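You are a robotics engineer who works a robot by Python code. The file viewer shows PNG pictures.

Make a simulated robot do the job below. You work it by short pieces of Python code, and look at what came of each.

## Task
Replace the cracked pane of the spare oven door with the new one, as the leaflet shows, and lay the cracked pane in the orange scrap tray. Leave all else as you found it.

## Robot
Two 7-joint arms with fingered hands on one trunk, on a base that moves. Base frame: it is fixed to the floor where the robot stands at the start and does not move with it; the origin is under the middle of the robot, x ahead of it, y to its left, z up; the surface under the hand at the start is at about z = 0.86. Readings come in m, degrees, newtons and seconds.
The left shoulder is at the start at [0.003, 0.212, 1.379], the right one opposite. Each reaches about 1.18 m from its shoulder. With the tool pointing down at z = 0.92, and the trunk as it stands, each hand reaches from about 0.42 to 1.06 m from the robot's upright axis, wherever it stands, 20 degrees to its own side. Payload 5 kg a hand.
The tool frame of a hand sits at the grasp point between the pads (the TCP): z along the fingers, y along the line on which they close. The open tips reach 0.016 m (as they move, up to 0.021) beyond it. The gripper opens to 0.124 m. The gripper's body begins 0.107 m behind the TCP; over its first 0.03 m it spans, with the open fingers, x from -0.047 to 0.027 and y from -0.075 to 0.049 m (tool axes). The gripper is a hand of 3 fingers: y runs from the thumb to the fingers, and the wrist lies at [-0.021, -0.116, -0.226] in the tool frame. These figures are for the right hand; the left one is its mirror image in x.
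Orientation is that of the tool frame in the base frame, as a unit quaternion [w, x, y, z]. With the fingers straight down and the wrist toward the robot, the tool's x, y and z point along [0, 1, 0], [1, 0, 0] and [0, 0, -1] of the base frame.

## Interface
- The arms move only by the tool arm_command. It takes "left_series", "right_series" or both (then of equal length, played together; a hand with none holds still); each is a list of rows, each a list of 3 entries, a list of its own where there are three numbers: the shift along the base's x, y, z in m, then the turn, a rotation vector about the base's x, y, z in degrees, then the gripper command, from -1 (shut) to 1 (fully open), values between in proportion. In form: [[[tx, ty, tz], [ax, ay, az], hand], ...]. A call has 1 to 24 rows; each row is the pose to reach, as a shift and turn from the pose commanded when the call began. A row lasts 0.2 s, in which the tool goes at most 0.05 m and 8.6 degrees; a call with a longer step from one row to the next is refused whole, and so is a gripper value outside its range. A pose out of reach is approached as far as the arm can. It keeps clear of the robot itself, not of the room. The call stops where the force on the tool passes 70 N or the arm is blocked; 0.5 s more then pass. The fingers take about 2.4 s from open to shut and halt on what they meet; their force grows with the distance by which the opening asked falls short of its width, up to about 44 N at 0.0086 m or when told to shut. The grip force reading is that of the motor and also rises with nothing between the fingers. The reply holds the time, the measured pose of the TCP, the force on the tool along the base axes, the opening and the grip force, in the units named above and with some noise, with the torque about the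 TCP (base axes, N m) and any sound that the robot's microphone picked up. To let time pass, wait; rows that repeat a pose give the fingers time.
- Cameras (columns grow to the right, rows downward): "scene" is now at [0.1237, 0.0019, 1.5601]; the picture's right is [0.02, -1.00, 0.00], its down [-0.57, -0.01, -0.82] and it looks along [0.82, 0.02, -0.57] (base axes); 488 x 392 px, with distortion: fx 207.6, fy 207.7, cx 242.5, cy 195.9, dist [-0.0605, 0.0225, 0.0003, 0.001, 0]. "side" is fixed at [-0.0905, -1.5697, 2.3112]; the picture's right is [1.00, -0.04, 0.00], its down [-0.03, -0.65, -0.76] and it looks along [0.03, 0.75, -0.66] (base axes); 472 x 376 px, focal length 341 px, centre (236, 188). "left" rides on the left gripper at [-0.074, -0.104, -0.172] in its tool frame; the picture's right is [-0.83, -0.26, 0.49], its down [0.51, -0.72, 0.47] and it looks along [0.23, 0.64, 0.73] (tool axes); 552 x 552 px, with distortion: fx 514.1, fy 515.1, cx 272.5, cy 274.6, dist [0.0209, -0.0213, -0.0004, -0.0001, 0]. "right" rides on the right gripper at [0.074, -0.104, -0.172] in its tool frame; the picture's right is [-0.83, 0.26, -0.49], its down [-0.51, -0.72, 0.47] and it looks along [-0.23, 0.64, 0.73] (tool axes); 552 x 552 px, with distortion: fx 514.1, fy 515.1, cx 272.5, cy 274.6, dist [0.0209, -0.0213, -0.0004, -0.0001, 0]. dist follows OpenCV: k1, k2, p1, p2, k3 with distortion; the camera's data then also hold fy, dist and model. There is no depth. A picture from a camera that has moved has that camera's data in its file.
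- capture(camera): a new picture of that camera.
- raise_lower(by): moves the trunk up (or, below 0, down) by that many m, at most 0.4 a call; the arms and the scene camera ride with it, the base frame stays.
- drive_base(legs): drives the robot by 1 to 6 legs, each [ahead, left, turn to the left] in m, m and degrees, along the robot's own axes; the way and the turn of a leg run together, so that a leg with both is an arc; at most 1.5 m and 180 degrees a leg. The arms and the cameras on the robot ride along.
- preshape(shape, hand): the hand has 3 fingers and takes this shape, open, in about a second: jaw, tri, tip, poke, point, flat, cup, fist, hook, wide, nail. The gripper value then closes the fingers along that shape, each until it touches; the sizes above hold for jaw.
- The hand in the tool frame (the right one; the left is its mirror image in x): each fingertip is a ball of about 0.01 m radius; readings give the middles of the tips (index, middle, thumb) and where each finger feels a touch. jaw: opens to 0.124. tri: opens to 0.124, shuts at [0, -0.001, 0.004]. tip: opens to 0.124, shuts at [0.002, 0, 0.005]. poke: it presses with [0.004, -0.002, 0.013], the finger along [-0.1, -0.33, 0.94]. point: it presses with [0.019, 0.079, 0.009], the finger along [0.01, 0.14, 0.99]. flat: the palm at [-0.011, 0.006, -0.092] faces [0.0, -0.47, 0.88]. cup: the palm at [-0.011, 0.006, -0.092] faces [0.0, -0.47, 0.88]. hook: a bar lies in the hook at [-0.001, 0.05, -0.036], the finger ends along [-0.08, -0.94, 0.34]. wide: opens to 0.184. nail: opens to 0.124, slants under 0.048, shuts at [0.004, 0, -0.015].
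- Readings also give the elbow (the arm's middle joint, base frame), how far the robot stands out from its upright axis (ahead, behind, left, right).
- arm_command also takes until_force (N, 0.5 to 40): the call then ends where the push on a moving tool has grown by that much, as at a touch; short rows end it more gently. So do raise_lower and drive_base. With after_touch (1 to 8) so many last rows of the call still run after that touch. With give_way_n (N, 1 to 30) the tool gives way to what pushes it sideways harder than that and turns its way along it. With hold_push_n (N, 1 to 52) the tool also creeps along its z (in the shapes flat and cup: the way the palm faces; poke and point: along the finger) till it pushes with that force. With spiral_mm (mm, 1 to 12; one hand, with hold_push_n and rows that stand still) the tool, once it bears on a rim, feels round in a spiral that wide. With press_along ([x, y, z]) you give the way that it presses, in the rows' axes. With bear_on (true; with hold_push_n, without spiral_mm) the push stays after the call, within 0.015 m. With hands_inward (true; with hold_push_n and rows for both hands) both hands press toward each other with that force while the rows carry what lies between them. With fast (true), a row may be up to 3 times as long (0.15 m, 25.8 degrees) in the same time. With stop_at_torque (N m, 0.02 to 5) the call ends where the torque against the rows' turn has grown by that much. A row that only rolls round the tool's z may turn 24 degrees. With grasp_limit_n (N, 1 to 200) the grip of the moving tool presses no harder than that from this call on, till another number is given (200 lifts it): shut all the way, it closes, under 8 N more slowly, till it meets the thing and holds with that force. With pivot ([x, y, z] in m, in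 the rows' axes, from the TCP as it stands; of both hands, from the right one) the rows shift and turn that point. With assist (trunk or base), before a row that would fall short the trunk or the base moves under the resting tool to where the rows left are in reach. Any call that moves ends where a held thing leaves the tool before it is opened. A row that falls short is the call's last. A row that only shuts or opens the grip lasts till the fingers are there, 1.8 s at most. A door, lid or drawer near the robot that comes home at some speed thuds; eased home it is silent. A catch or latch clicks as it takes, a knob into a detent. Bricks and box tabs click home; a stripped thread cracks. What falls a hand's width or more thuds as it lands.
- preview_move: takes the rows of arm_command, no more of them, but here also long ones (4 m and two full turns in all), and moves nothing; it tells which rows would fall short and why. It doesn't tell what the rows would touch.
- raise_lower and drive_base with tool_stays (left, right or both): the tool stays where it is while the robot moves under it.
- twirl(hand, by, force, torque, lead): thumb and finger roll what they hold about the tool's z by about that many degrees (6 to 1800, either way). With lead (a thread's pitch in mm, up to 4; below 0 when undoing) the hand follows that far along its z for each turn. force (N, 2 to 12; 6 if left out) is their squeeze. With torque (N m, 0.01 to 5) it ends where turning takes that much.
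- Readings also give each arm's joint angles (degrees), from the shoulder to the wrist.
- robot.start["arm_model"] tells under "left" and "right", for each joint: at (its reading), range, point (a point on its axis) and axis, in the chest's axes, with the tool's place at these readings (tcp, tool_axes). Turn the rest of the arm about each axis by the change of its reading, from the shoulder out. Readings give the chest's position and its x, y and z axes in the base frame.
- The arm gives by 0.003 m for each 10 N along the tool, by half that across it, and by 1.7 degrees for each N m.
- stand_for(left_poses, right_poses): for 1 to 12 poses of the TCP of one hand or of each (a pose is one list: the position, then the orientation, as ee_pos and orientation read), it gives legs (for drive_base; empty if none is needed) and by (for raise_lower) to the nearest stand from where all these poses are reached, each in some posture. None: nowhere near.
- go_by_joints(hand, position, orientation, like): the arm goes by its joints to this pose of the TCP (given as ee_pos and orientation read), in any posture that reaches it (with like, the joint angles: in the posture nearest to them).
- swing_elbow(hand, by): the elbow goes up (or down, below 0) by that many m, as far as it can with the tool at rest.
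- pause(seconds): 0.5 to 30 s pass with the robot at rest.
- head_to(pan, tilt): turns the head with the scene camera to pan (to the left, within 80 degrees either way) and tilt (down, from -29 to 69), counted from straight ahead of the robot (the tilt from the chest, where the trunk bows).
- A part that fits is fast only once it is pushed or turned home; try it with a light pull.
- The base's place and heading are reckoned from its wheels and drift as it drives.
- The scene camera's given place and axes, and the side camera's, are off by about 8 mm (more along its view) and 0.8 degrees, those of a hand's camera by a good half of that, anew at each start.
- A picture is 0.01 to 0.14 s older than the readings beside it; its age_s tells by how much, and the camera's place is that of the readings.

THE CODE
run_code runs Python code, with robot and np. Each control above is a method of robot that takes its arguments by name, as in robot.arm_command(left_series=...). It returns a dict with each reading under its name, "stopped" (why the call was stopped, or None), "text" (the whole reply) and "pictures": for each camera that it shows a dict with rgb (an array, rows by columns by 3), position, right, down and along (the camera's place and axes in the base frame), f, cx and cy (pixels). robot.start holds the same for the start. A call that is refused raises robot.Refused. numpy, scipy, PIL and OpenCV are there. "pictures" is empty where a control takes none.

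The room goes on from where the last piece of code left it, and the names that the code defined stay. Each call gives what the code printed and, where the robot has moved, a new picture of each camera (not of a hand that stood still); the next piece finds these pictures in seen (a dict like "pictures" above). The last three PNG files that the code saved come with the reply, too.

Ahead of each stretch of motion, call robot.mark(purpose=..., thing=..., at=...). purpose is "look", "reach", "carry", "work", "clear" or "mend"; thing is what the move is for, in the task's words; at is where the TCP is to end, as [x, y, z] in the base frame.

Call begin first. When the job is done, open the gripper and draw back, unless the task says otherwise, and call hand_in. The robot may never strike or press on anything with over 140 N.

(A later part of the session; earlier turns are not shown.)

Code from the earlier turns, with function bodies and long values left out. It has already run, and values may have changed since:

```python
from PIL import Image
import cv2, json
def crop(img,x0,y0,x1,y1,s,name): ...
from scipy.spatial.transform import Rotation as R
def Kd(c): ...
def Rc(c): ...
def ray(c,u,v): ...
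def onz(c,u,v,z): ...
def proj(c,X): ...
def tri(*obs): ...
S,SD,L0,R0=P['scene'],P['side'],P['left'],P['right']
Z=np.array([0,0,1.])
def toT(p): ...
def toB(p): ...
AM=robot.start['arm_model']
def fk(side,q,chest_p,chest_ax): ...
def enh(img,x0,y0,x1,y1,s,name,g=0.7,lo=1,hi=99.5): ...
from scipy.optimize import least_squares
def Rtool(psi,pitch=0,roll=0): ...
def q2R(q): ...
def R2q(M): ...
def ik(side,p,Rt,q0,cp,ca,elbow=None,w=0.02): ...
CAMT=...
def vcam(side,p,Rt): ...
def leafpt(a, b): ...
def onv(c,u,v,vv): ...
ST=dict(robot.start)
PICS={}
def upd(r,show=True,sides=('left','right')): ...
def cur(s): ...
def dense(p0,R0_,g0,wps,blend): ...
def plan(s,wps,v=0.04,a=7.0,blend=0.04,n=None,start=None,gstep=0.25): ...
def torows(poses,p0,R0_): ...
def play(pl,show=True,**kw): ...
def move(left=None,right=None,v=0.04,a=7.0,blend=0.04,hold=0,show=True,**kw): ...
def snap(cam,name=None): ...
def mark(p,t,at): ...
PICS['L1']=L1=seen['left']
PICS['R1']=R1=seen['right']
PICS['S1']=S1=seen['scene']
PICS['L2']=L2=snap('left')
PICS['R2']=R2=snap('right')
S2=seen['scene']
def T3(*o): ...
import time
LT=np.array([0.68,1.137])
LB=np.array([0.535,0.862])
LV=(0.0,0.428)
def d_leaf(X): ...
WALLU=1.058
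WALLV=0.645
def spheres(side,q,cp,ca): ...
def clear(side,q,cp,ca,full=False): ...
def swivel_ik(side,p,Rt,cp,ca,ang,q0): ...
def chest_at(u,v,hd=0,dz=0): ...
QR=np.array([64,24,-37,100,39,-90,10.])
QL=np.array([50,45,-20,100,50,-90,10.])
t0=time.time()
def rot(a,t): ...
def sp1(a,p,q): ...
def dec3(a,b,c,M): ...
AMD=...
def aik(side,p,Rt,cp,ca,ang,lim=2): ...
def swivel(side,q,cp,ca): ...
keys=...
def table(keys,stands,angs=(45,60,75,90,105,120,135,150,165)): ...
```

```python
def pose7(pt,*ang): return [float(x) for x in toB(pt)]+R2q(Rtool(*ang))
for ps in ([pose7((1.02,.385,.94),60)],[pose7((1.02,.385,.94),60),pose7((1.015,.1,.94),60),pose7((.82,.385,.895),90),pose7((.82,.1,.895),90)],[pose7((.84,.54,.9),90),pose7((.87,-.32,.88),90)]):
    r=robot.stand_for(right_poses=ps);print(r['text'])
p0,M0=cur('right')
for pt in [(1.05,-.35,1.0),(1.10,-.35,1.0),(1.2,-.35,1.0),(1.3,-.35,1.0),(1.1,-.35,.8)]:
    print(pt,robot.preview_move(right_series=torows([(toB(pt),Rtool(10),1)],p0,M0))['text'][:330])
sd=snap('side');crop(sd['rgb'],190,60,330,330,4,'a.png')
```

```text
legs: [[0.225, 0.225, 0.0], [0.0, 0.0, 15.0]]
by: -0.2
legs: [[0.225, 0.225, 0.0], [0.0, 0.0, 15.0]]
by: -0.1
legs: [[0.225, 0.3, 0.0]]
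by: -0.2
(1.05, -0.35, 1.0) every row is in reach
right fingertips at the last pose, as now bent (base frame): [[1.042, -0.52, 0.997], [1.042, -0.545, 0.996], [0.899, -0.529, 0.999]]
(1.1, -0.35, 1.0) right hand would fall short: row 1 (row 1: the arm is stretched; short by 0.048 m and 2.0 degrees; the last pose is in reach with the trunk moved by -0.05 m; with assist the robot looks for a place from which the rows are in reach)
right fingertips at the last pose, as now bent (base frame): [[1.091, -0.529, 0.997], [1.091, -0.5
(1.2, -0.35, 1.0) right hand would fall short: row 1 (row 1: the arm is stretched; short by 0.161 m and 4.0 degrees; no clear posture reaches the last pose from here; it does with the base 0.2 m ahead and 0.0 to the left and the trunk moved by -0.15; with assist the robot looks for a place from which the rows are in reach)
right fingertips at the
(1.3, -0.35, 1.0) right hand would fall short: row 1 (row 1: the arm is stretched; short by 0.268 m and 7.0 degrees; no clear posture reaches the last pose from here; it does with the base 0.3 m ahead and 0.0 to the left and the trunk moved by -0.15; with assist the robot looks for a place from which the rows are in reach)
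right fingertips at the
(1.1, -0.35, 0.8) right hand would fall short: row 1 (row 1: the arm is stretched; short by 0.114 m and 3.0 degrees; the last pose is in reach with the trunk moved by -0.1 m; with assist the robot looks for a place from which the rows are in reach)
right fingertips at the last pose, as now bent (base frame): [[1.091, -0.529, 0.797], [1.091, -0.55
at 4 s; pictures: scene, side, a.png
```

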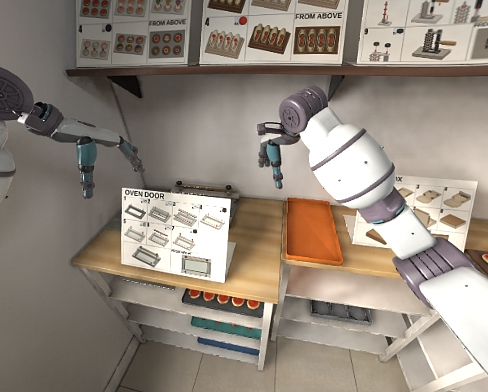

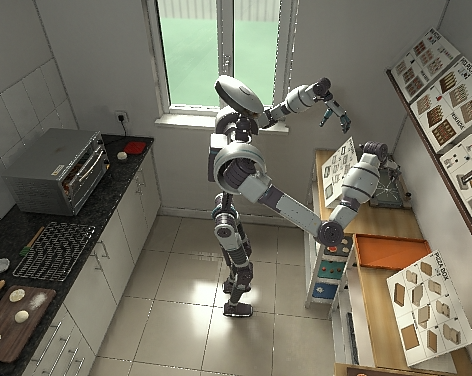

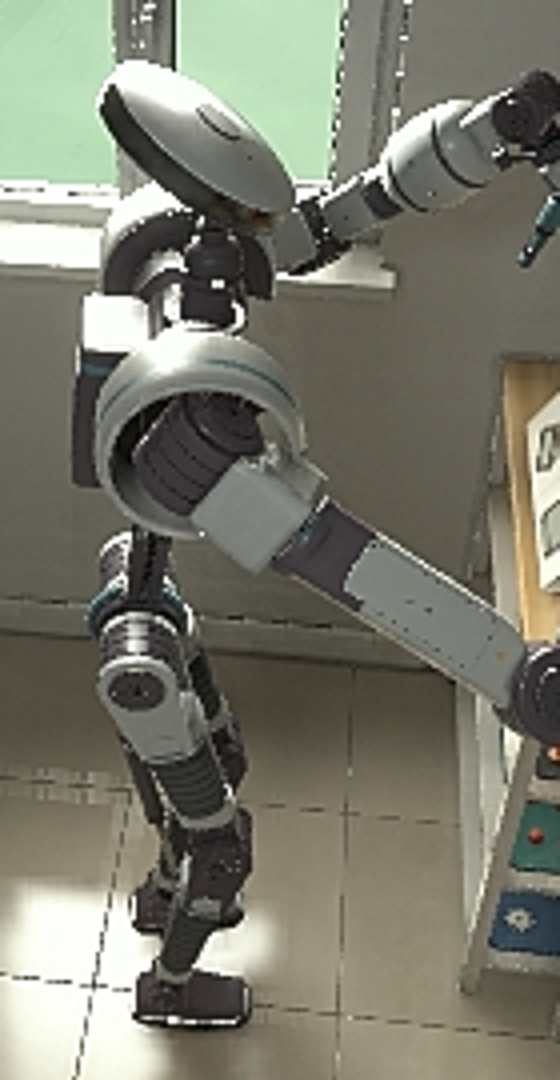

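```python
import itertools
dpts=toB([[1.015,.1,.94],[1.02,.385,.94],[.815,.1,.89],[.82,.385,.89],[.917,.24,.88]])
def freeL(uv): 
    u,v=uv; return 10<u<545 and 8<v<545 and (v<90 or u>275+max(0,v-380)*.45)
def over_leaf(c,X):
    c=toT(c);X=toT(X);t=(LT[0]-c[0])/(X[0]-c[0])
    if t<=0: return True
    Y=c+t*(X-c); return Y[2]>LT[1]+.005 or Y[1]>LV[1]+.01
for stand in [(.31,.0,0),(.31,-.03,10),(.31,.02,10),(.30,-.03,20)]:
    cp,ca=chest_at(*stand);res=[]
    for u,v,z,psi,pi in itertools.product((.68,.74,.80),(.36,.44,.52),(1.08,1.16,1.24),(-45,-30,-15,0),(0,-15,-30)):
        p=toB((u,v,z));Rt=Rtool(psi,pi);c=vcam('left',p,Rt)
        if v<.5 and z<1.18 and u<.8: continue
        n=sum(freeL(x) and over_leaf(c['position'],X) for x,X in zip(proj(c,dpts),dpts))
        if n<4: continue
        for ang in(10,20,30,40,50):
            qs=[q for q in aik('left',p,Rt,cp,ca,ang,5) if q[5]<0 and q[0]>0]
            if qs: res.append((round(clear('left',qs[0],cp,ca),3),n,(u,v,z,psi,pi,ang),qs[0].round().tolist()))
    res.sort(key=lambda x:-x[0]);print(stand);[print('  ',x) for x in res[:5]]
k2={k:keys[k] for k in('nutL','scrL','pane0','fstrip180','new','tray','Lend')}
table(k2,[(.31,0,0),(.31,-.03,10),(.31,.02,10),(.30,-.03,20)],(30,45,60,75,90,105,120))
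```

```text
(0.31, 0.0, 0)
   (np.float64(0.066), np.int64(4), (0.8, 0.36, 1.16, -45, 0, 30), [36.0, 35.0, 0.0, 120.0, 70.0, -107.0, -17.0])
   (np.float64(0.056), np.int64(4), (0.8, 0.44, 1.16, -15, 0, 30), [31.0, 37.0, 7.0, 123.0, 56.0, -105.0, -1.0])
   (np.float64(0.044), np.int64(4), (0.8, 0.36, 1.08, -45, 0, 40), [27.0, 41.0, -4.0, 120.0, 70.0, -94.0, -21.0])
   (np.float64(0.03), np.int64(4), (0.8, 0.36, 1.08, -45, 0, 30), [27.0, 32.0, 1.0, 120.0, 65.0, -102.0, -24.0])
   (np.float64(0.024), np.int64(4), (0.8, 0.44, 1.24, -30, 0, 30), [42.0, 41.0, 4.0, 118.0, 71.0, -110.0, -7.0])
(0.31, -0.03, 10)
   (np.float64(0.069), np.int64(4), (0.8, 0.36, 1.16, -45, 0, 30), [44.0, 30.0, -10.0, 113.0, 70.0, -106.0, -23.0])
   (np.float64(0.065), np.int64(4), (0.8, 0.44, 1.16, -15, 0, 20), [40.0, 25.0, 1.0, 115.0, 49.0, -110.0, -11.0])
   (np.float64(0.065), np.int64(4), (0.8, 0.44, 1.16, -15, 0, 30), [40.0, 33.0, -5.0, 115.0, 55.0, -103.0, -5.0])
   (np.float64(0.062), np.int64(4), (0.8, 0.44, 1.24, -15, 0, 30), [50.0, 35.0, -7.0, 114.0, 60.0, -108.0, -1.0])
   (np.float64(0.056), np.int64(4), (0.8, 0.36, 1.16, -45, 0, 40), [47.0, 38.0, -18.0, 113.0, 76.0, -98.0, -20.0])
(0.31, 0.02, 10)
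   (np.float64(0.066), np.int64(4), (0.8, 0.36, 1.16, -45, 0, 30), [44.0, 28.0, -13.0, 116.0, 68.0, -106.0, -18.0])
   (np.float64(0.051), np.int64(4), (0.8, 0.44, 1.16, -15, 0, 30), [41.0, 31.0, -8.0, 119.0, 53.0, -104.0, -0.0])
   (np.float64(0.038), np.int64(4), (0.8, 0.36, 1.08, -45, 0, 40), [39.0, 35.0, -20.0, 116.0, 68.0, -93.0, -21.0])
   (np.float64(0.034), np.int64(4), (0.8, 0.36, 1.08, -45, 0, 30), [36.0, 27.0, -13.0, 116.0, 63.0, -101.0, -24.0])
   (np.float64(0.028), np.int64(4), (0.8, 0.44, 1.24, -15, 0, 30), [50.0, 32.0, -9.0, 118.0, 58.0, -110.0, 4.0])
(0.3, -0.03, 20)
   (np.float64(0.089), np.int64(4), (0.74, 0.36, 1.24, -30, 0, 30), [54.0, 26.0, -17.0, 117.0, 68.0, -109.0, -6.0])
   (np.float64(0.074), np.int64(4), (0.8, 0.36, 1.24, -15, 0, 30), [57.0, 22.0, -21.0, 113.0, 55.0, -108.0, 4.0])
   (np.float64(0.071), np.int64(4), (0.8, 0.36, 1.16, -45, 0, 30), [52.0, 22.0, -21.0, 105.0, 69.0, -104.0, -26.0])
   (np.float64(0.07), np.int64(4), (0.8, 0.36, 1.16, -45, 0, 40), [55.0, 29.0, -29.0, 105.0, 75.0, -96.0, -24.0])
   (np.float64(0.066), np.int64(4), (0.74, 0.44, 1.24, -15, 0, 30), [53.0, 29.0, -13.0, 115.0, 62.0, -108.0, -2.0])
stand 0.31 0 0 (30, 45, 60, 75, 90, 105, 120)
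  nutL      -0.014 -0.014 -0.014 -0.014 -0.014 -0.014 -0.014
  scrL       0.009  0.025  0.037  0.057  0.066  0.066  0.036
  pane0     -0.009  0.013  0.025  0.039  0.053  0.054  0.029
  fstrip180    -    0.047  0.046  0.047  0.047  0.048  0.050
  new       -0.056 -0.043 -0.011  0.032  0.045  0.045  0.045
  tray       0.106  0.104  0.103  0.103  0.105  0.109  0.115
  Lend       0.002  0.025  0.027  0.006 -0.011 -0.013 -0.000
stand 0.31 -0.03 10 (30, 45, 60, 75, 90, 105, 120)
  nutL      -0.014 -0.014 -0.014 -0.014 -0.014 -0.014 -0.014
  scrL       0.024  0.041  0.056  0.066  0.066  0.066  0.032
  pane0      0.008  0.029  0.041  0.053  0.053  0.054  0.027
  fstrip180    -    0.046  0.046  0.046  0.046  0.047  0.049
  new       -0.037 -0.025  0.005  0.043  0.045  0.045  0.045
  tray       0.105    -      -      -      -    0.105    -  
  Lend      -0.019 -0.001  0.017  0.027  0.027  0.028  0.029
stand 0.31 0.02 10 (30, 45, 60, 75, 90, 105, 120)
  nutL      -0.014 -0.014 -0.014 -0.014 -0.014 -0.014 -0.014
  scrL       0.024  0.042  0.056  0.066  0.066  0.066  0.025
  pane0      0.004  0.027  0.038  0.053  0.053  0.054  0.022
  fstrip180    -    0.046  0.046  0.046  0.046  0.047  0.045
  new       -0.042 -0.036 -0.001  0.045  0.045  0.045  0.045
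  tray       0.108    -      -      -      -      -      -  
  Lend       0.001  0.022  0.027  0.016  0.001  0.000  0.013
stand 0.3 -0.03 20 (30, 45, 60, 75, 90, 105, 120)
  nutL      -0.014 -0.014 -0.014 -0.014 -0.014 -0.014 -0.014
  scrL       0.034  0.052  0.066  0.066  0.066  0.066  0.026
  pane0      0.016  0.038  0.051  0.053  0.054  0.055  0.023
  fstrip180    -    0.046  0.046  0.046  0.046  0.047  0.046
  new       -0.042 -0.024  0.013  0.045  0.045  0.045  0.045
  tray         -      -      -      -      -    0.106  0.113
  Lend      -0.034 -0.022 -0.008  0.007  0.022  0.028  0.029
at 4 s; pictures: none, as the robot has not moved
```

```python
print('shelf corner',T3((S,109,69),(S1,66,68.5)),T3((S,110,75),(S1,67,74)))
pR=toB((.88,.0,1.12));pL=toB((.48,.28,1.21))
mark('reach','nut',pR)
move(left=[(pL,Rtool(-20))],right=[(pR,Rtool(50))])
cp,ca=ST['chest position'],ST['chest axes']
def sw(s): return round(float(swivel(s,ST[s+'_joint angles'],ST['chest position'],ST['chest axes'])),1)
print(sw('left'),sw('right'))
for ang in(25,30,35):
    for q in aik('left',*cur('left'),cp,ca,ang):
        if q[5]<0: print(ang,q.round(),toT(fk('left',q,cp,ca)[2][3]),clear('left',q,*chest_at(.31,0,-.5),full=True))
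PICS['R3']=R3=snap('right')
```

```text
shelf corner (array([0.8336, 0.6324, 1.5264]), [0.0009, 0.0009]) (array([0.8235, 0.6269, 1.5095]), [0.0014, 0.0014])
t 5.7 stopped: None {}
  left T [0.4793 0.2816 1.2127] F [-0.3  0.2 -0.1] w 0.1236 gf 0.1 q [33.8, 58.3, -1.5, 121.4, 74.2, -91.0, 4.7] elb [0.045 0.464 1.172]
  right T [ 0.8753 -0.0001  1.1216] F [-0.4 -0.4 -0.1] w 0.1235 gf 0.1 q [72.0, 9.6, -40.8, 61.3, 49.8, -75.2, -8.3] elb [ 0.487 -0.362  1.207]
50.6 40.4
25 [  36.   37.   11.  121.   61. -112.   -4.] [0.1324 0.3614 1.0687] {'leaf': (0.114, 'fore'), 'rear': (0.206, 'palm'), 'left': (0.044, 'wrist'), 'shelf': (0.083, 'wrist')}
30 [  35.   41.    9.  121.   64. -108.   -2.] [0.1134 0.3842 1.084 ] {'leaf': (0.132, 'fore'), 'rear': (0.206, 'palm'), 'left': (0.031, 'upper'), 'shelf': (0.082, 'wrist')}
35 [  35.   45.    6.  121.   67. -104.   -0.] [0.095  0.4055 1.1018] {'leaf': (0.149, 'fore'), 'rear': (0.206, 'palm'), 'left': (0.01, 'upper'), 'shelf': (0.081, 'wrist')}
at 6 s; pictures: scene, right, left, side
```

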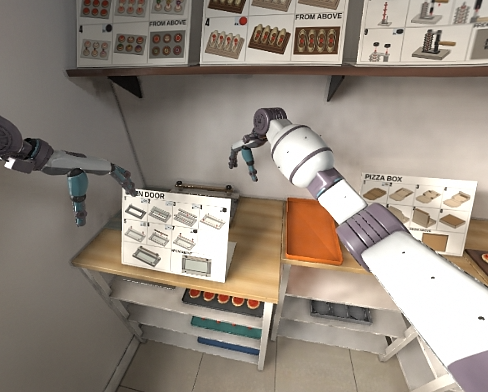

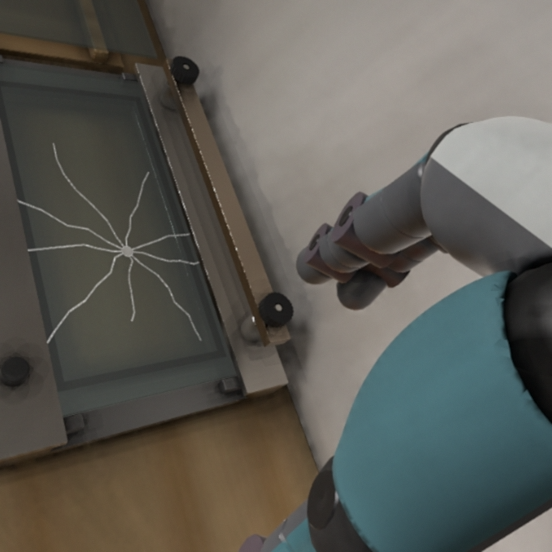

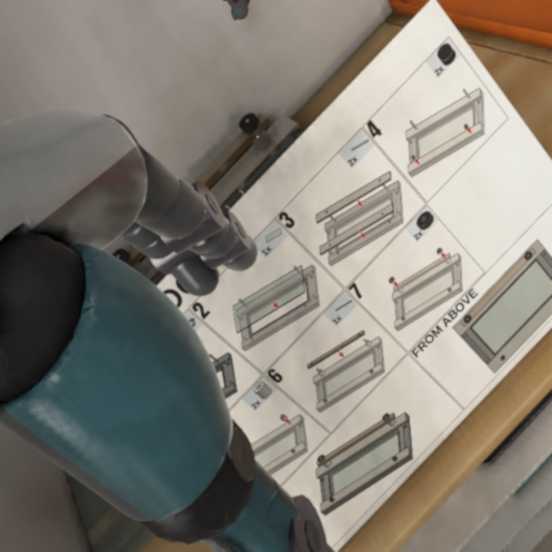

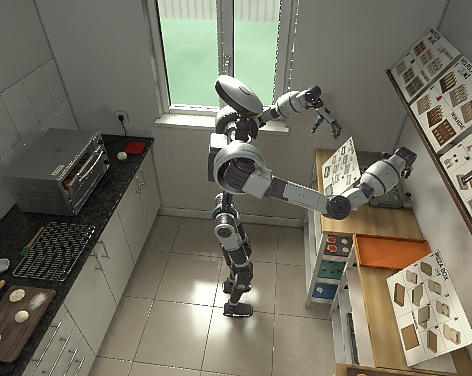

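```python
PICS['L3']=seen['left']
mark('reach','nut',cur('right')[0])
upd(robot.swing_elbow(hand='left',by=-0.10));print(sw('left'),clear('left',ST['left_joint angles'],*chest_at(.31,-.01,-.5),full=True))
def leg_to(u,v,turn=0):
    x,y,h=ST['robot x, y, heading'];d=R.from_euler('z',-h,degrees=True).apply(toB((u,v,0))-np.array([x,y,0]));return [float(d[0]),float(d[1]),turn]
if clear('left',ST['left_joint angles'],*chest_at(.31,-.01,-.5))>0.035:
    r=upd(robot.drive_base(legs=[leg_to(.305,-.01)],tool_stays='right'));print(r['text'][:200]);print(toT([*ST['robot x, y, heading'][:2],0]),ST['robot x, y, heading'],sw('left'),sw('right'))
```

```text
t 7.3 stopped: None {}
  left T [0.4791 0.2814 1.2128] F [-0.6 -0.5 -0.8] w 0.1238 gf 0.1 q [36.4, 37.2, 10.6, 121.5, 61.3, -112.1, -4.1] elb [0.134 0.364 1.071]
  right T [ 0.8751 -0.0006  1.1212] F [-0.   0.8 -0.1] w 0.1235 gf 0.1 q [72.0, 9.8, -40.7, 61.8, 49.6, -75.2, -8.0] elb [ 0.487 -0.36   1.203]
25.3 {'leaf': (0.112, 'fore'), 'rear': (0.208, 'palm'), 'left': (0.054, 'wrist'), 'shelf': (0.084, 'wrist')}
t 16.3 stopped: stopped in leg 1: the robot was blocked (the scanner: something stands in the base's way); the commanded pose is now the measured one {}
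  left T [0.724  0.4067 1.2143] F [-0.2  0.4 -0.2] w 0.1238 gf 0.0 q [36.6, 37.3, 10.6, 121.6, 61.3, -112.1, -4.0] elb [0.377 0.491 1.069]
  right T [ 0.8787 -0.0056  1.1195] F [ 0.6  0.5 -0.2] w 0.1235 gf 0.0 q [52.1, 31.6, -35.8, 114.6, 52.2, -89.1, 12.6] elb [ 0.635 -0.431  1.105]
clock: 16.3
left_ee_pos: [0.7836, 0.2748, 1.2143]
left_orientation: [0.002, 0.866, 0.5, 0.001]
left_force: [-0.1, 0.4, -0.2]
left_wrist_torque: [0.04, 0.0, -0.02]
left_grip_width: 0.1238
left_gripper_
[ 0.2424 -0.0432  0.    ] [0.2312, -0.0846, -0.5] 25.4 45.7
at 16 s; pictures: scene, right, left, side
```

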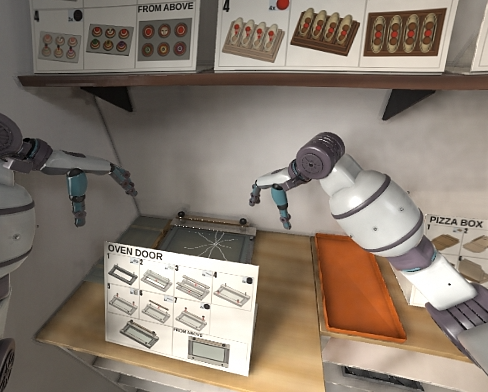

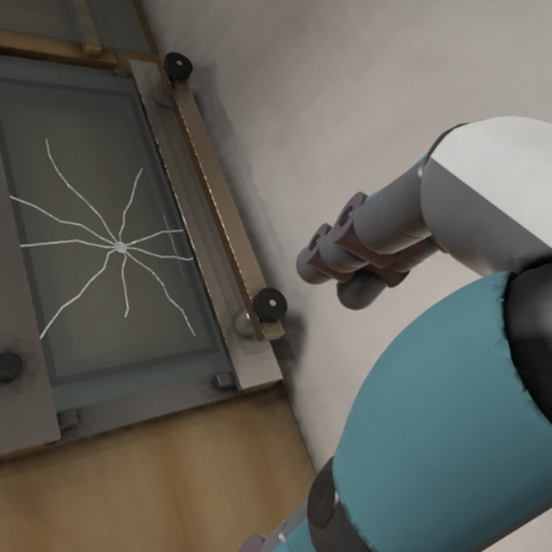

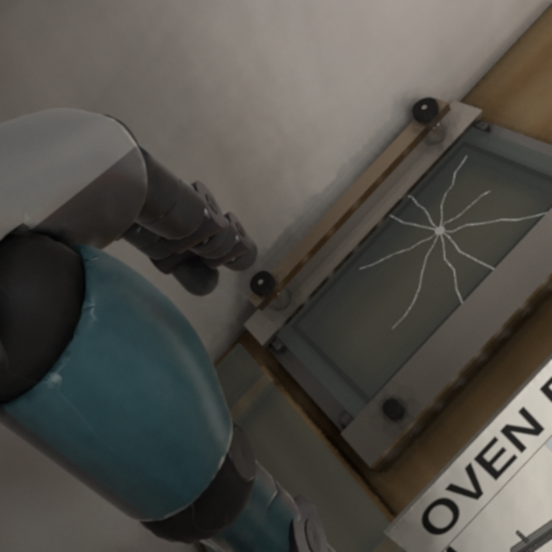

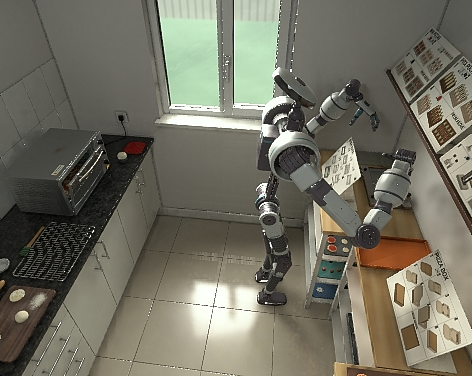

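```python
PICS['L4']=L4=seen['left'];PICS['R4']=R4=seen['right'];PICS['S4']=S4=seen['scene']
enh(L4['rgb'],220,80,552,552,3,'a.png');enh(R4['rgb'],0,0,320,480,3,'b.png')
k2={k:keys[k] for k in('nutR','nutL','scrL','pane0','fstrip180','new','tray','Lend','LnutL','LscrL','Lnew')}
table(k2,[(.242,-.043,0),(.242,.02,0),(.242,-.0,15),(.242,.06,15),(.242,0.05,30)],(30,45,60,75,90,105,120))
```

```text
stand 0.242 -0.043 0 (30, 45, 60, 75, 90, 105, 120)
  nutR      -0.009 -0.009 -0.009 -0.009 -0.009 -0.009 -0.009
  nutL      -0.014 -0.014 -0.014 -0.014 -0.014 -0.014 -0.014
  scrL      -0.033 -0.012 -0.001  0.017  0.040  0.061  0.066
  pane0     -0.037 -0.019 -0.007  0.007  0.026  0.040  0.044
  fstrip180    -   -0.010  0.013  0.039  0.050  0.050  0.052
  new          -      -      -      -      -      -      -  
  tray       0.105  0.103  0.102  0.102  0.104  0.108  0.115
  Lend      -0.027 -0.012  0.003  0.018  0.028  0.028  0.029
  LnutL     -0.037 -0.017 -0.014 -0.014 -0.014 -0.014 -0.014
  LscrL     -0.032 -0.007  0.012  0.022  0.014  0.011  0.024
  Lnew      -0.064 -0.054 -0.042 -0.030 -0.016 -0.002  0.011
stand 0.242 0.02 0 (30, 45, 60, 75, 90, 105, 120)
  nutR      -0.009 -0.009 -0.009 -0.009 -0.009 -0.009 -0.009
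  nutL      -0.040 -0.014 -0.014 -0.014 -0.014 -0.014 -0.014
  scrL      -0.031 -0.008  0.002  0.020  0.045  0.066  0.066
  pane0     -0.038 -0.021 -0.007  0.006  0.027  0.042  0.047
  fstrip180    -      -    0.020  0.047  0.049  0.050  0.052
  new       -0.049 -0.039 -0.016  0.012  0.028  0.042  0.045
  tray       0.109  0.107  0.106  0.106  0.109  0.113  0.114
  Lend      -0.002  0.018  0.027  0.027  0.017  0.017  0.026
  LnutL     -0.018 -0.014 -0.014 -0.014 -0.014 -0.014 -0.014
  LscrL     -0.012  0.014  0.011 -0.023 -0.042 -0.043 -0.027
  Lnew      -0.063 -0.039 -0.025 -0.020 -0.038 -0.037 -0.017
stand 0.242 -0.0 15 (30, 45, 60, 75, 90, 105, 120)
  nutR      -0.009 -0.009 -0.009 -0.009 -0.009 -0.009 -0.009
  nutL      -0.014 -0.014 -0.014 -0.014 -0.014 -0.014 -0.014
  scrL       0.000  0.018  0.029  0.049  0.066  0.066  0.038
  pane0     -0.016  0.004  0.017  0.031  0.049  0.054  0.031
  fstrip180    -    0.043  0.047  0.047  0.047  0.048  0.050
  new       -0.049 -0.050 -0.019  0.026  0.045  0.045  0.045
  tray       0.107    -      -      -      -      -      -  
  Lend      -0.033 -0.021 -0.008  0.005  0.017  0.028  0.029
  LnutL     -0.014 -0.014 -0.014 -0.014 -0.014 -0.014 -0.014
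  LscrL     -0.024 -0.004  0.013  0.022  0.018  0.018  0.031
  Lnew      -0.059 -0.054 -0.041 -0.030 -0.017 -0.005  0.008
stand 0.242 0.06 15 (30, 45, 60, 75, 90, 105, 120)
  nutR      -0.009 -0.009 -0.009 -0.009 -0.009 -0.009 -0.009
  nutL      -0.014 -0.014 -0.014 -0.014 -0.014 -0.014 -0.014
  scrL      -0.003  0.016  0.027  0.046  0.066  0.066  0.028
  pane0     -0.022 -0.002  0.013  0.025  0.047  0.054  0.025
  fstrip180    -      -    0.047  0.047  0.047  0.048  0.050
  new       -0.048 -0.028 -0.021  0.025  0.045  0.045  0.045
  tray       0.111    -      -      -      -      -    0.112
  Lend      -0.007  0.010  0.025  0.027  0.027  0.028  0.028
  LnutL     -0.015 -0.014 -0.014 -0.014 -0.014 -0.014 -0.014
  LscrL     -0.007  0.015  0.013 -0.018 -0.033 -0.032 -0.016
  Lnew      -0.056 -0.039 -0.025 -0.015 -0.030 -0.027 -0.005
stand 0.242 0.05 30 (30, 45, 60, 75, 90, 105, 120)
  nutR      -0.009 -0.009 -0.009 -0.009 -0.009 -0.009    -  
  nutL      -0.014 -0.014 -0.014 -0.014 -0.014 -0.014 -0.014
  scrL       0.018  0.036  0.049  0.066  0.066  0.066  0.018
  pane0     -0.007  0.015  0.029  0.044  0.053  0.054  0.019
  fstrip180    -      -    0.046  0.046  0.046  0.047  0.037
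  new       -0.051 -0.039 -0.007  0.044  0.045  0.045  0.040
  tray         -      -    0.109  0.109  0.111  0.115  0.111
  Lend         -      -      -      -      -      -      -  
  LnutL        -      -      -      -      -      -      -  
  LscrL     -0.023 -0.004  0.010  0.018  0.026  0.033  0.038
  Lnew      -0.058 -0.056 -0.043 -0.033 -0.020 -0.008  0.002
at 16 s; pictures: a.png, b.png
```

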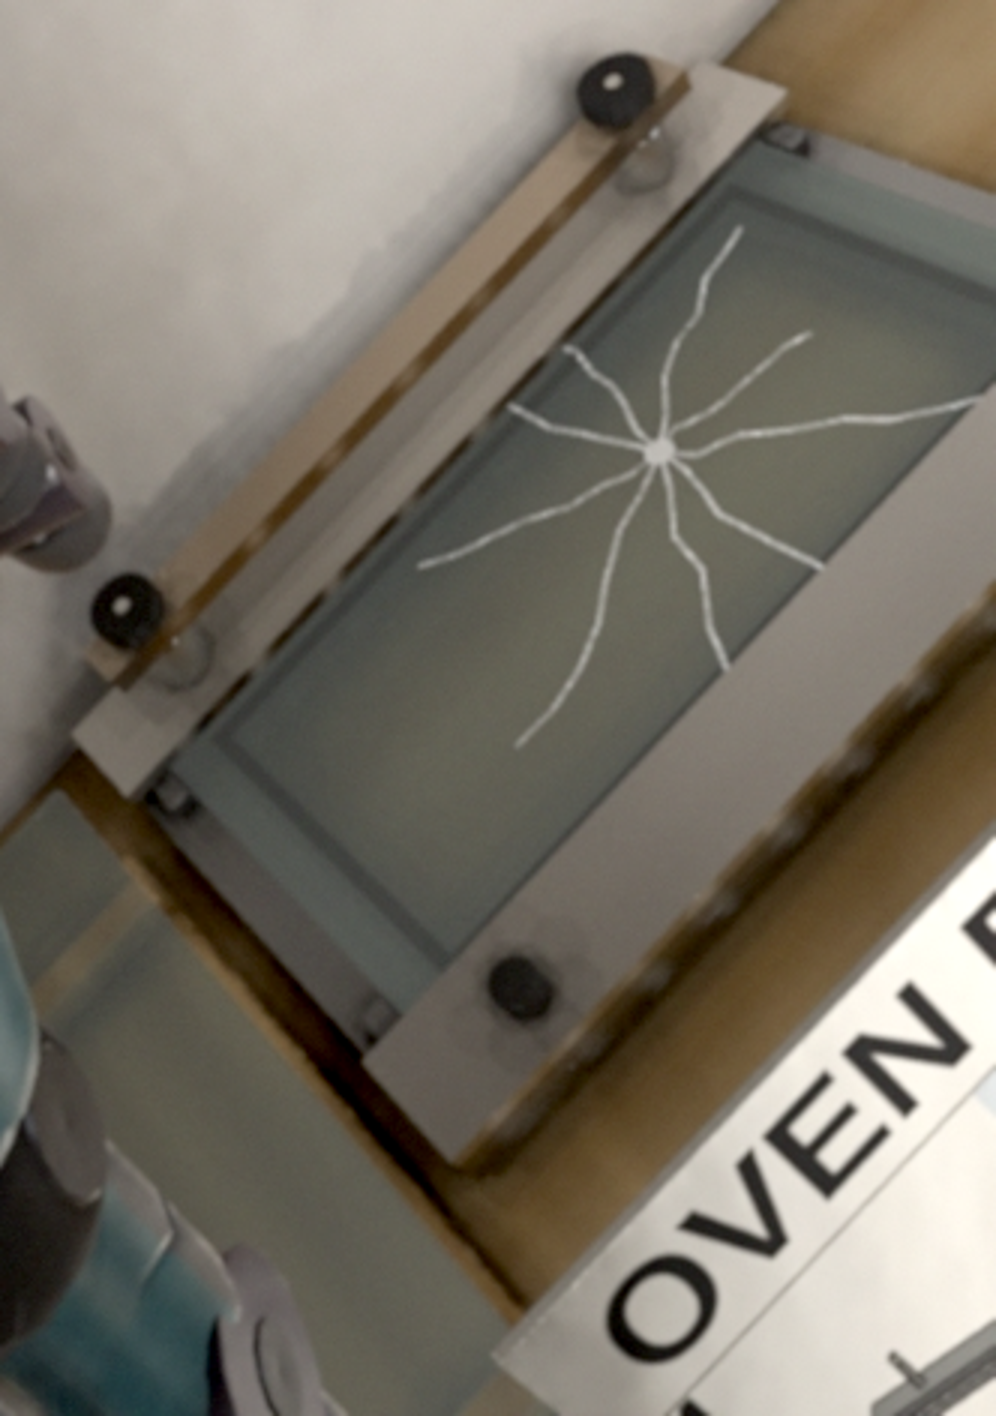

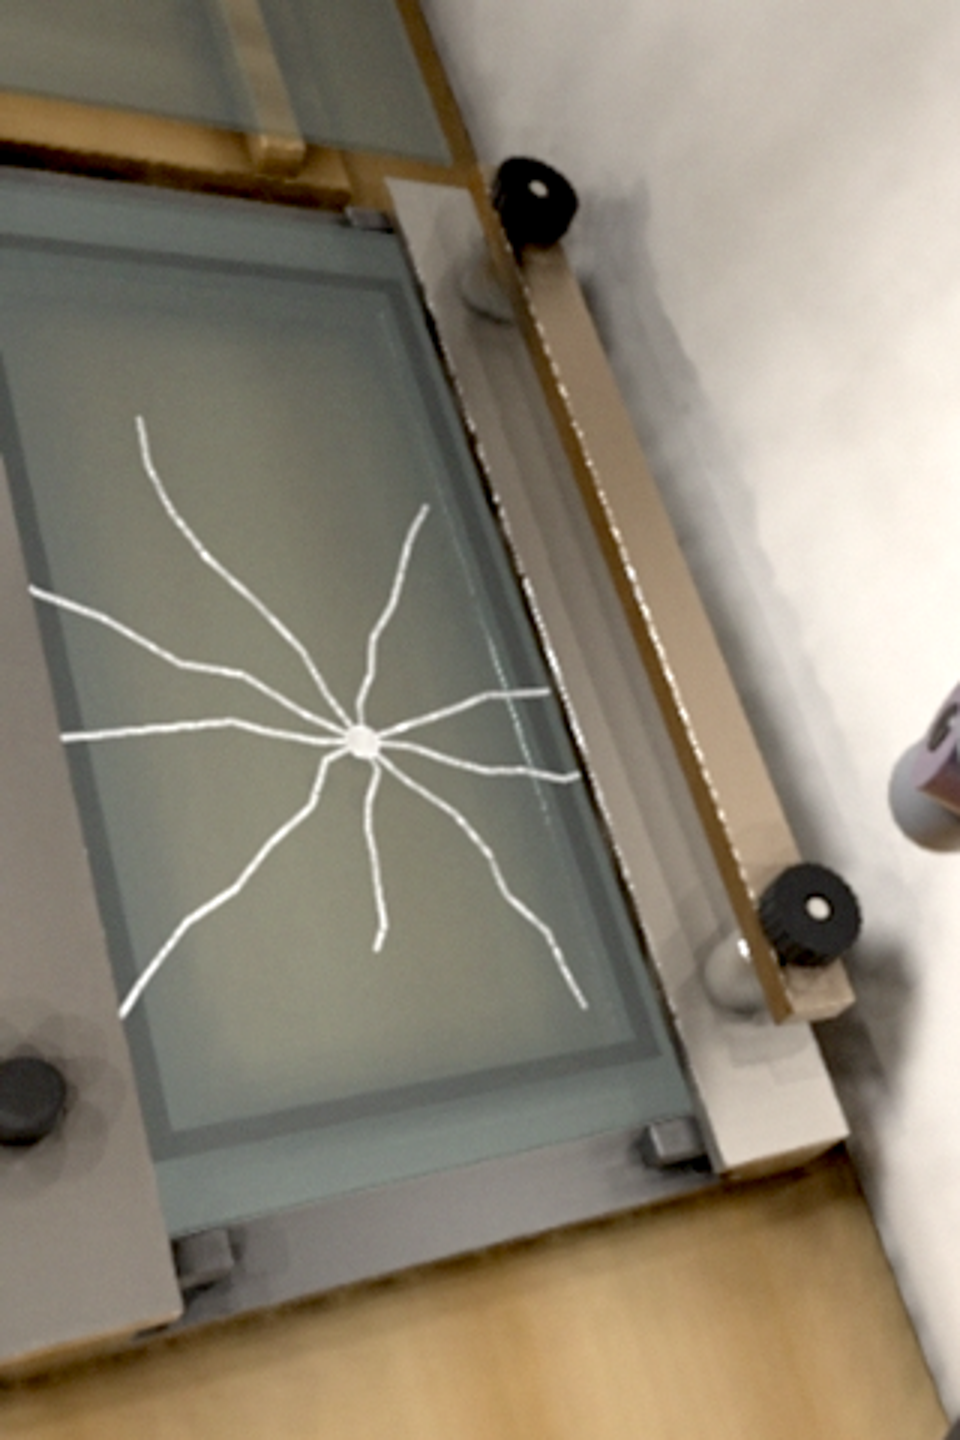

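```python
from PIL import ImageDraw
PICS['R0']=R0;PICS['L0']=L0
def gray(c): return c['rgb'].astype(float).mean(2)
def blob(c,u,v,r=5,fr=.5):
    g=gray(c)
    for _ in range(3):
        yy,xx=np.mgrid[0:g.shape[0],0:g.shape[1]];m=(xx-u)**2+(yy-v)**2<=r*r
        lo,hi=np.percentile(g[m],15),g[m].max();w=np.clip(g-(lo+fr*(hi-lo)),0,.3*(hi-lo))*m
        u,v=(w*xx).sum()/w.sum(),(w*yy).sum()/w.sum()
    return (float(u),float(v))
def patch(c,u,v,h=12,s=8,marks=(),g=.7):
    M=np.array([[1/s,0,u-h+.5/s],[0,1/s,v-h+.5/s]])
    a=cv2.warpAffine(c['rgb'].astype(np.float32),M,(int(2*h*s),int(2*h*s)),flags=cv2.INTER_CUBIC|cv2.WARP_INVERSE_MAP,borderMode=cv2.BORDER_REPLICATE)
    l,hh=np.percentile(a,.5),np.percentile(a,99.7);a=np.clip((a-l)/(hh-l+1e-6),0,1)**g*255
    im=Image.fromarray(a.astype(np.uint8));d=ImageDraw.Draw(im)
    for m in marks:
        x,y=(m[0]-u+h)*s-.5,(m[1]-v+h)*s-.5;col=m[2] if len(m)>2 else 'red'
        d.ellipse([x-1.5,y-1.5,x+1.5,y+1.5],fill=col)
    return im
def montage(items,name,h=12,s=8,nc=6):
    W=int(2*h*s);nr=int(np.ceil(len(items)/nc));out=Image.new('RGB',(nc*(W+4),nr*(W+4)))
    for i,(lab,c,u,v,*mk) in enumerate(items):
        im=patch(c,u,v,h,s,[(u,v)]+(list(mk[0]) if mk else []));ImageDraw.Draw(im).text((2,2),'%s %.1f,%.1f'%(lab,u,v),fill='yellow');out.paste(im,((i%nc)*(W+4),(i//nc)*(W+4)))
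    out.save(name)
OBS={'R0':dict(sR=(210,148),C=(33.5,171),T3=(91,230.5),T4=(156,214),rRb=(241.3,209),rRf=(221.5,235),fRb=(127.5,351),fRf=(87.5,400),hRf=(219.5,180.5)),
'R1':dict(sR=(48,15),rRb=(100,94),rRf=(69.5,114),hRf=(60,52),hRb=(77,43.5)),
'R2':dict(sR=(188,163),C=(52.5,155.5),T2=(38,86),T3=(81,206.5),T4=(137.5,206.5),rRb=(212,219),rRf=(186,234.5),fRb=(77,295),fRf=(35,319)),
'R3':dict(sR=(279,307),sL=(186,67),C=(127.5,252),T1=(53,143),T2=(148,172),T3=(131.5,321),T4=(200.5,340),rRb=(288,383),rRf=(246,394.5),rLf=(135,64),fRb=(67,443)),
'R4':dict(sR=(273,302),sL=(179,62),C=(121,247),T1=(46,138.5),T2=(142,168),T3=(125.5,316.5),T4=(195,335.5),rRb=(282.5,378.5),rRf=(240.5,389.5),rLf=(128,59.5),fRb=(60.5,438)),
'L4':dict(sR=(424,107),sL=(260,281.5),C=(439.5,230.5),T1=(392,328.5),T2=(359,268.5),T3=(490,191),T4=(466.5,155.5),rRb=(454.5,100),rRf=(482,110),rLb=(244,324.5),rLf=(263,346),fLb=(340.5,434.5),fLf=(371,468)),
'L0':dict(sL=(367,17)),'L1':dict(sL=(240,93)),'L2':dict(sR=(271,158),C=(279.5,254),T4=(307,194),T3=(316,223),rRb=(306,149),rRf=(321,158))}
for k,o in OBS.items():
    for n in o:
        if n in('sR','sL'): o[n]=blob(PICS[k],*o[n],r=5)
        if n=='C': o[n]=blob(PICS[k],*o[n],r=6,fr=.6)
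it=[(k+' '+n,PICS[k],*uv) for k,o in OBS.items() for n,uv in o.items()]
montage(it[:36],'a.png',h=10,s=9);montage(it[36:],'b.png',h=10,s=9)
```

```text
at 16 s; pictures: a.png, b.png
```

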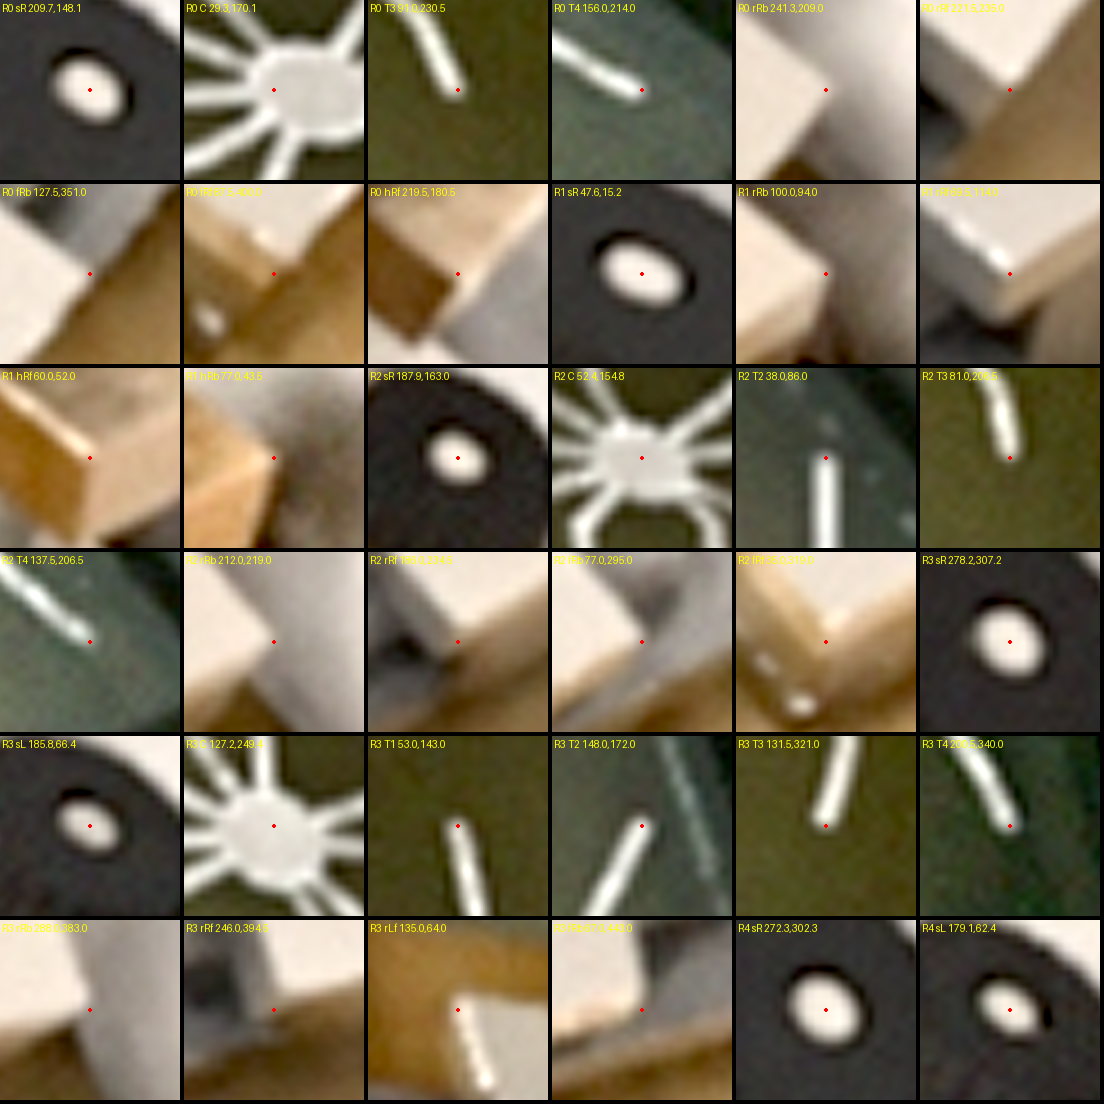

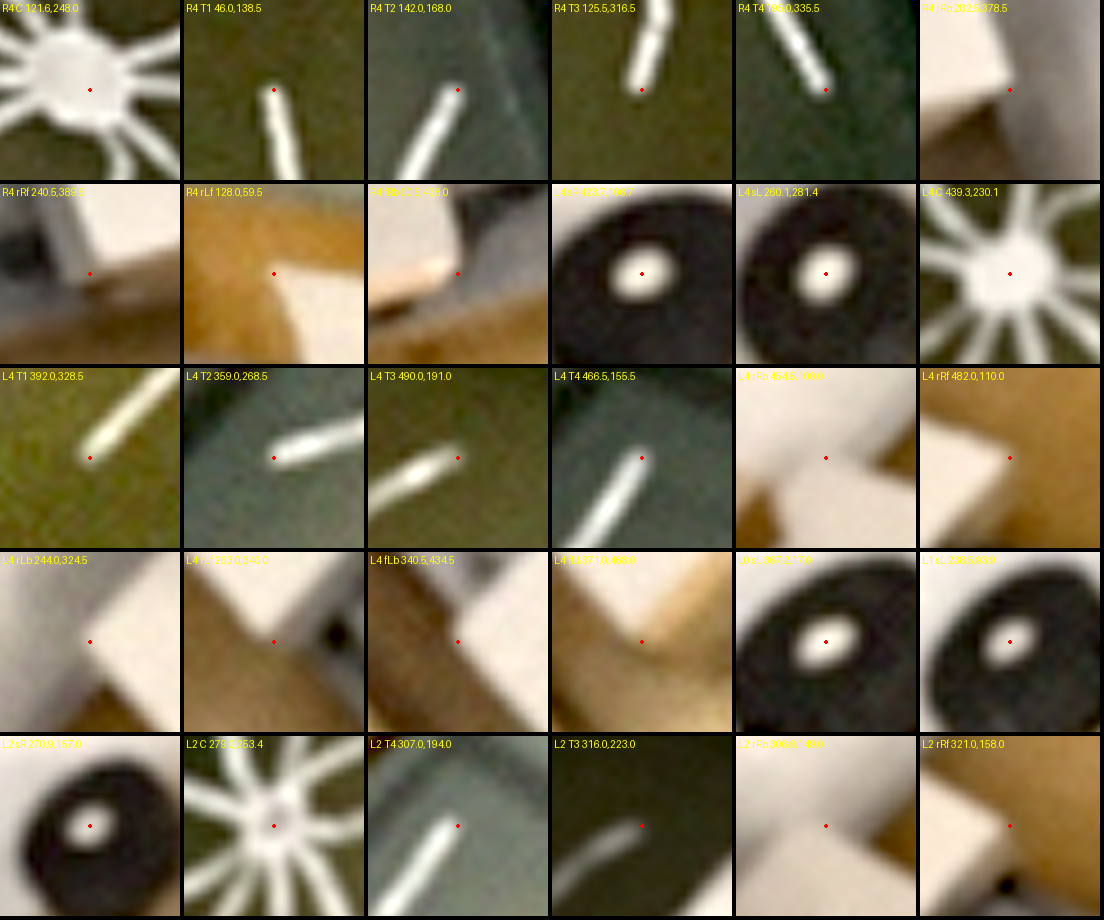

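```python
OBS['R0'].update(C=(33.5,170.8),rRf=(221.5,235),fRf=(88.7,399),fRb=(127.5,351),hRf=(219.3,180.5))
OBS['R2'].update(C=(52.4,155.2),rRf=(186.3,233.3),fRf=(35.5,318.8))
OBS['R3'].update(C=(126.6,251.3),rRb=(288,382.5),rRf=(246.5,393),rLf=(134.3,62.3),fRb=(67.3,442.5))
OBS['R4'].update(C=(120.4,246.6),rRb=(282.5,378),rRf=(241.3,388.5),rLf=(127.8,58.3),fRb=(61.2,437))
OBS['L4'].update(C=(439.2,230.2),rRb=(453.5,99.3),rRf=(482.3,109.5),rLf=(262.3,345.7),fLf=(371,467.5),fLb=(340,434.3))
OBS['L2'].update(rRb=(304.5,148.5),rRf=(320.7,158))
STAND={'R0':0,'L0':0,'R1':1,'L1':1,'R2':1,'L2':1,'R3':1,'L3':1}
def side_of(k): return 'right' if k[0]=='R' else 'left'
CAL={'right':np.zeros(6),'left':np.zeros(6)}
def corr(c,e,drift=None,noise=None):
    M=Rc(c);p=np.array(c['position'])+M@e[:3];M=M@R.from_rotvec(e[3:]).as_matrix()
    if noise is not None: p=p+noise[:3];M=R.from_rotvec(noise[3:]).as_matrix()@M
    if drift is not None:
        Rz=R.from_euler('z',drift[2]).as_matrix();p=Rz@p+np.array([drift[0],drift[1],0]);M=Rz@M
    d=dict(c);d.update(position=p,right=M[:,0],down=M[:,1],along=M[:,2]);return d
names=['u','v','yaw','zs','zstrip','zp','sp','hl','wr','wf','ub','uf','Cu','Cv','T1u','T1v','T2u','T2v','T3u','T3v','T4u','T4v','zh','hh','hwf','hwb','vo']
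x0=dict(u=1.017,v=.243,yaw=0,zs=.943,zstrip=.888,zp=.884,sp=.143,hl=.2,wr=.04,wf=.05,ub=.02,uf=-.223,Cu=-.09,Cv=-.04,T1u=-.13,T1v=.1,T2u=-.05,T2v=.05,T3u=-.1,T3v=-.1,T4u=-.05,T4v=-.14,zh=.925,hh=.16,hwf=.01,hwb=.01,vo=0)
def dpt(D,a,b,z):
    c,s=np.cos(D['yaw']),np.sin(D['yaw']);return toB((D['u']+c*a-s*b,D['v']+s*a+c*b,z))
def doorpts(D):
    o={'sR':(0,-D['sp'],D['zs']),'sL':(0,D['sp'],D['zs']),'hRf':(-D['hwf'],-D['hh'],D['zh']),'hRb':(D['hwb'],-D['hh'],D['zh'])}
    for n in('C','T1','T2','T3','T4'):o[n]=(D[n+'u'],D[n+'v'],D['zp'])
    for s,g in(('R',-1),('L',1)):
        b=g*D['hl']+D['vo']
        o['r'+s+'b']=(D['ub'],b,D['zstrip']);o['r'+s+'f']=(D['ub']-D['wr'],b,D['zstrip']);o['f'+s+'f']=(D['uf'],b,D['zstrip']);o['f'+s+'b']=(D['uf']+D['wf'],b,D['zstrip'])
    return {k:dpt(D,*v) for k,v in o.items()}
def runBA():
    ks=list(OBS);nD=len(names)
    def un(x): return dict(zip(names,x[:nD])),{'right':x[nD:nD+6],'left':x[nD+6:nD+12]},x[nD+12:nD+18].reshape(2,3),x[nD+18:].reshape(-1,6)
    def f(x,rep=False):
        D,E,dr,no=un(x);pts=doorpts(D);r=[]
        for i,k in enumerate(ks):
            c=corr(PICS[k],E[side_of(k)],dr[STAND[k]] if k in STAND else None,no[i]);n=list(OBS[k])
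            e=proj(c,[pts[j] for j in n])-np.array([OBS[k][j] for j in n]);r.append((e/np.array([.3 if j[0] in 'sC' else .6 for j in n])[:,None]).ravel())
            if rep: print(k,{j:x.round(1).tolist() for j,x in zip(n,e)})
        for s in E: r+=[E[s][:3]/.003,E[s][3:]/np.radians(.35)]
        r+=[(dr/np.array([.004,.004,.005])).ravel(),(no/np.array([.0005]*3+[.0015]*3)).ravel()]
        return np.concatenate(r)
    s=least_squares(f,np.r_[[x0[n] for n in names],np.zeros(18+6*len(ks))],x_scale=.01);f(s.x,True)
    sd=np.sqrt(np.diag(np.linalg.inv(s.jac.T@s.jac)));D,E,dr,no=un(s.x)
    print({n:'%.4f+-%.4f'%(D[n],sd[i]) for i,n in enumerate(names)});print(E,sd[nD:nD+12]);print(dr,s.cost);return D,E,dr
D,CAL,DR=runBA()
for s,k in(('right','R4'),('left','L4')):
    p,M=cur(s);print(s,proj(corr(PICS[k],CAL[s]),[p+M@np.array(t) for t in ST[s+'_fingertips']]),proj(PICS[k],[p+M@np.array(t) for t in ST[s+'_fingertips']]))
def circ3(c,X,r,n=24,axis=None):
    a=(X-c['position']) if axis is None else np.array(axis,float);a=a/np.linalg.norm(a);e1=np.cross(a,[.3,.5,.1]);e1/=np.linalg.norm(e1);e2=np.cross(a,e1)
    return [tuple(x) for x in proj(c,[X+r*(np.cos(t)*e1+np.sin(t)*e2) for t in np.linspace(0,2*np.pi,n,endpoint=False)])]
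it=[]
for s,k,uv in(('right','R4',(340,270)),('left','L4',(215,260))):
    p,M=cur(s);c=corr(PICS[k],CAL[s]);it.append((k,c,*uv,sum([circ3(c,p+M@np.array(t),.01) for t in ST[s+'_fingertips'][:2]],[])))
montage(it,'a.png',h=55,s=5,nc=2)
```

```text
R0 {'sR': [-0.1, -0.0], 'C': [0.0, -0.3], 'T3': [-0.0, 0.3], 'T4': [-0.4, 0.3], 'rRb': [0.6, -0.1], 'rRf': [-0.4, -0.1], 'fRb': [0.2, 0.2], 'fRf': [0.4, 0.1], 'hRf': [-0.3, 0.3]}
R1 {'sR': [0.0, -0.0], 'rRb': [0.1, 0.2], 'rRf': [-0.2, 0.1], 'hRf': [0.3, -0.1], 'hRb': [-0.1, -0.2]}
R2 {'sR': [0.2, -0.0], 'C': [-0.2, 0.1], 'T2': [-0.0, 0.1], 'T3': [0.1, -0.3], 'T4': [0.2, 0.3], 'rRb': [-0.0, -0.1], 'rRf': [0.0, 0.1], 'fRb': [0.3, -0.1], 'fRf': [-0.4, -0.2]}
R3 {'sR': [-0.2, 0.2], 'sL': [-0.2, 0.1], 'C': [0.1, -0.2], 'T1': [-0.1, 0.1], 'T2': [0.2, 0.1], 'T3': [0.1, -0.0], 'T4': [0.1, 0.1], 'rRb': [-0.4, -0.1], 'rRf': [0.4, 0.4], 'rLf': [-0.0, 0.1], 'fRb': [0.1, -0.6]}
R4 {'sR': [0.0, -0.1], 'sL': [0.1, -0.1], 'C': [0.0, 0.1], 'T1': [-0.1, 0.3], 'T2': [-0.0, 0.0], 'T3': [-0.1, -0.0], 'T4': [-0.0, 0.1], 'rRb': [-0.1, -0.3], 'rRf': [0.2, 0.1], 'rLf': [-0.0, 0.3], 'fRb': [-0.5, 0.0]}
L4 {'sR': [-0.2, -0.1], 'sL': [-0.0, -0.0], 'C': [0.2, 0.0], 'T1': [-0.4, 0.0], 'T2': [-0.0, 0.3], 'T3': [-0.1, -0.3], 'T4': [-0.0, -0.1], 'rRb': [0.3, 0.6], 'rRf': [0.4, 0.2], 'rLb': [-0.5, 0.2], 'rLf': [-0.2, -0.1], 'fLb': [0.5, -0.5], 'fLf': [-0.4, 0.2]}
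L0 {'sL': [0.1, 0.0]}
L1 {'sL': [-0.1, 0.0]}
L2 {'sR': [0.1, 0.0], 'C': [0.2, -0.1], 'T4': [-0.7, 0.1], 'T3': [-0.0, 0.4], 'rRb': [-0.5, -0.3], 'rRf': [0.1, -0.1]}
{'u': '1.0169+-0.0025', 'v': '0.2427+-0.0020', 'yaw': '0.0036+-0.0038', 'zs': '0.9499+-0.0032', 'zstrip': '0.8979+-0.0034', 'zp': '0.8897+-0.0033', 'sp': '0.1403+-0.0008', 'hl': '0.1956+-0.0011', 'wr': '0.0450+-0.0005', 'wf': '0.0453+-0.0004', 'ub': '0.0187+-0.0006', 'uf': '-0.2223+-0.0013', 'Cu': '-0.0931+-0.0006', 'Cv': '-0.0415+-0.0004', 'T1u': '-0.1337+-0.0009', 'T1v': '0.0796+-0.0006', 'T2u': '-0.0476+-0.0006', 'T2v': '0.0487+-0.0005', 'T3u': '-0.1061+-0.0007', 'T3v': '-0.1097+-0.0007', 'T4u': '-0.0491+-0.0005', 'T4v': '-0.1376+-0.0008', 'zh': '0.9348+-0.0035', 'hh': '0.1642+-0.0011', 'hwf': '0.0094+-0.0015', 'hwb': '0.0127+-0.0016', 'vo': '-0.0001+-0.0003'}
{'right': array([-0.0012, -0.0075,  0.0066, -0.0036, -0.0056,  0.007 ]), 'left': array([ 0.0005, -0.001 , -0.0023,  0.0015,  0.004 ,  0.0073])} [0.002  0.0018 0.002  0.0027 0.0033 0.003  0.0022 0.0023 0.0019 0.0034 0.0031 0.0031]
[[ 0.0022 -0.0034  0.0013]
 [ 0.0009 -0.0009  0.0019]] 24.79971398603325
right [[305.7939 267.4573]
 [346.8879 291.5484]
 [230.0357 612.4805]] [[299.7157 254.6287]
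 [339.6492 278.7225]
 [222.7369 577.7663]]
left [[242.962  256.7211]
 [204.028  281.8212]
 [323.3618 579.96  ]] [[246.0117 253.484 ]
 [206.5686 278.5704]
 [325.6049 580.3825]]
at 16 s; pictures: a.png
```

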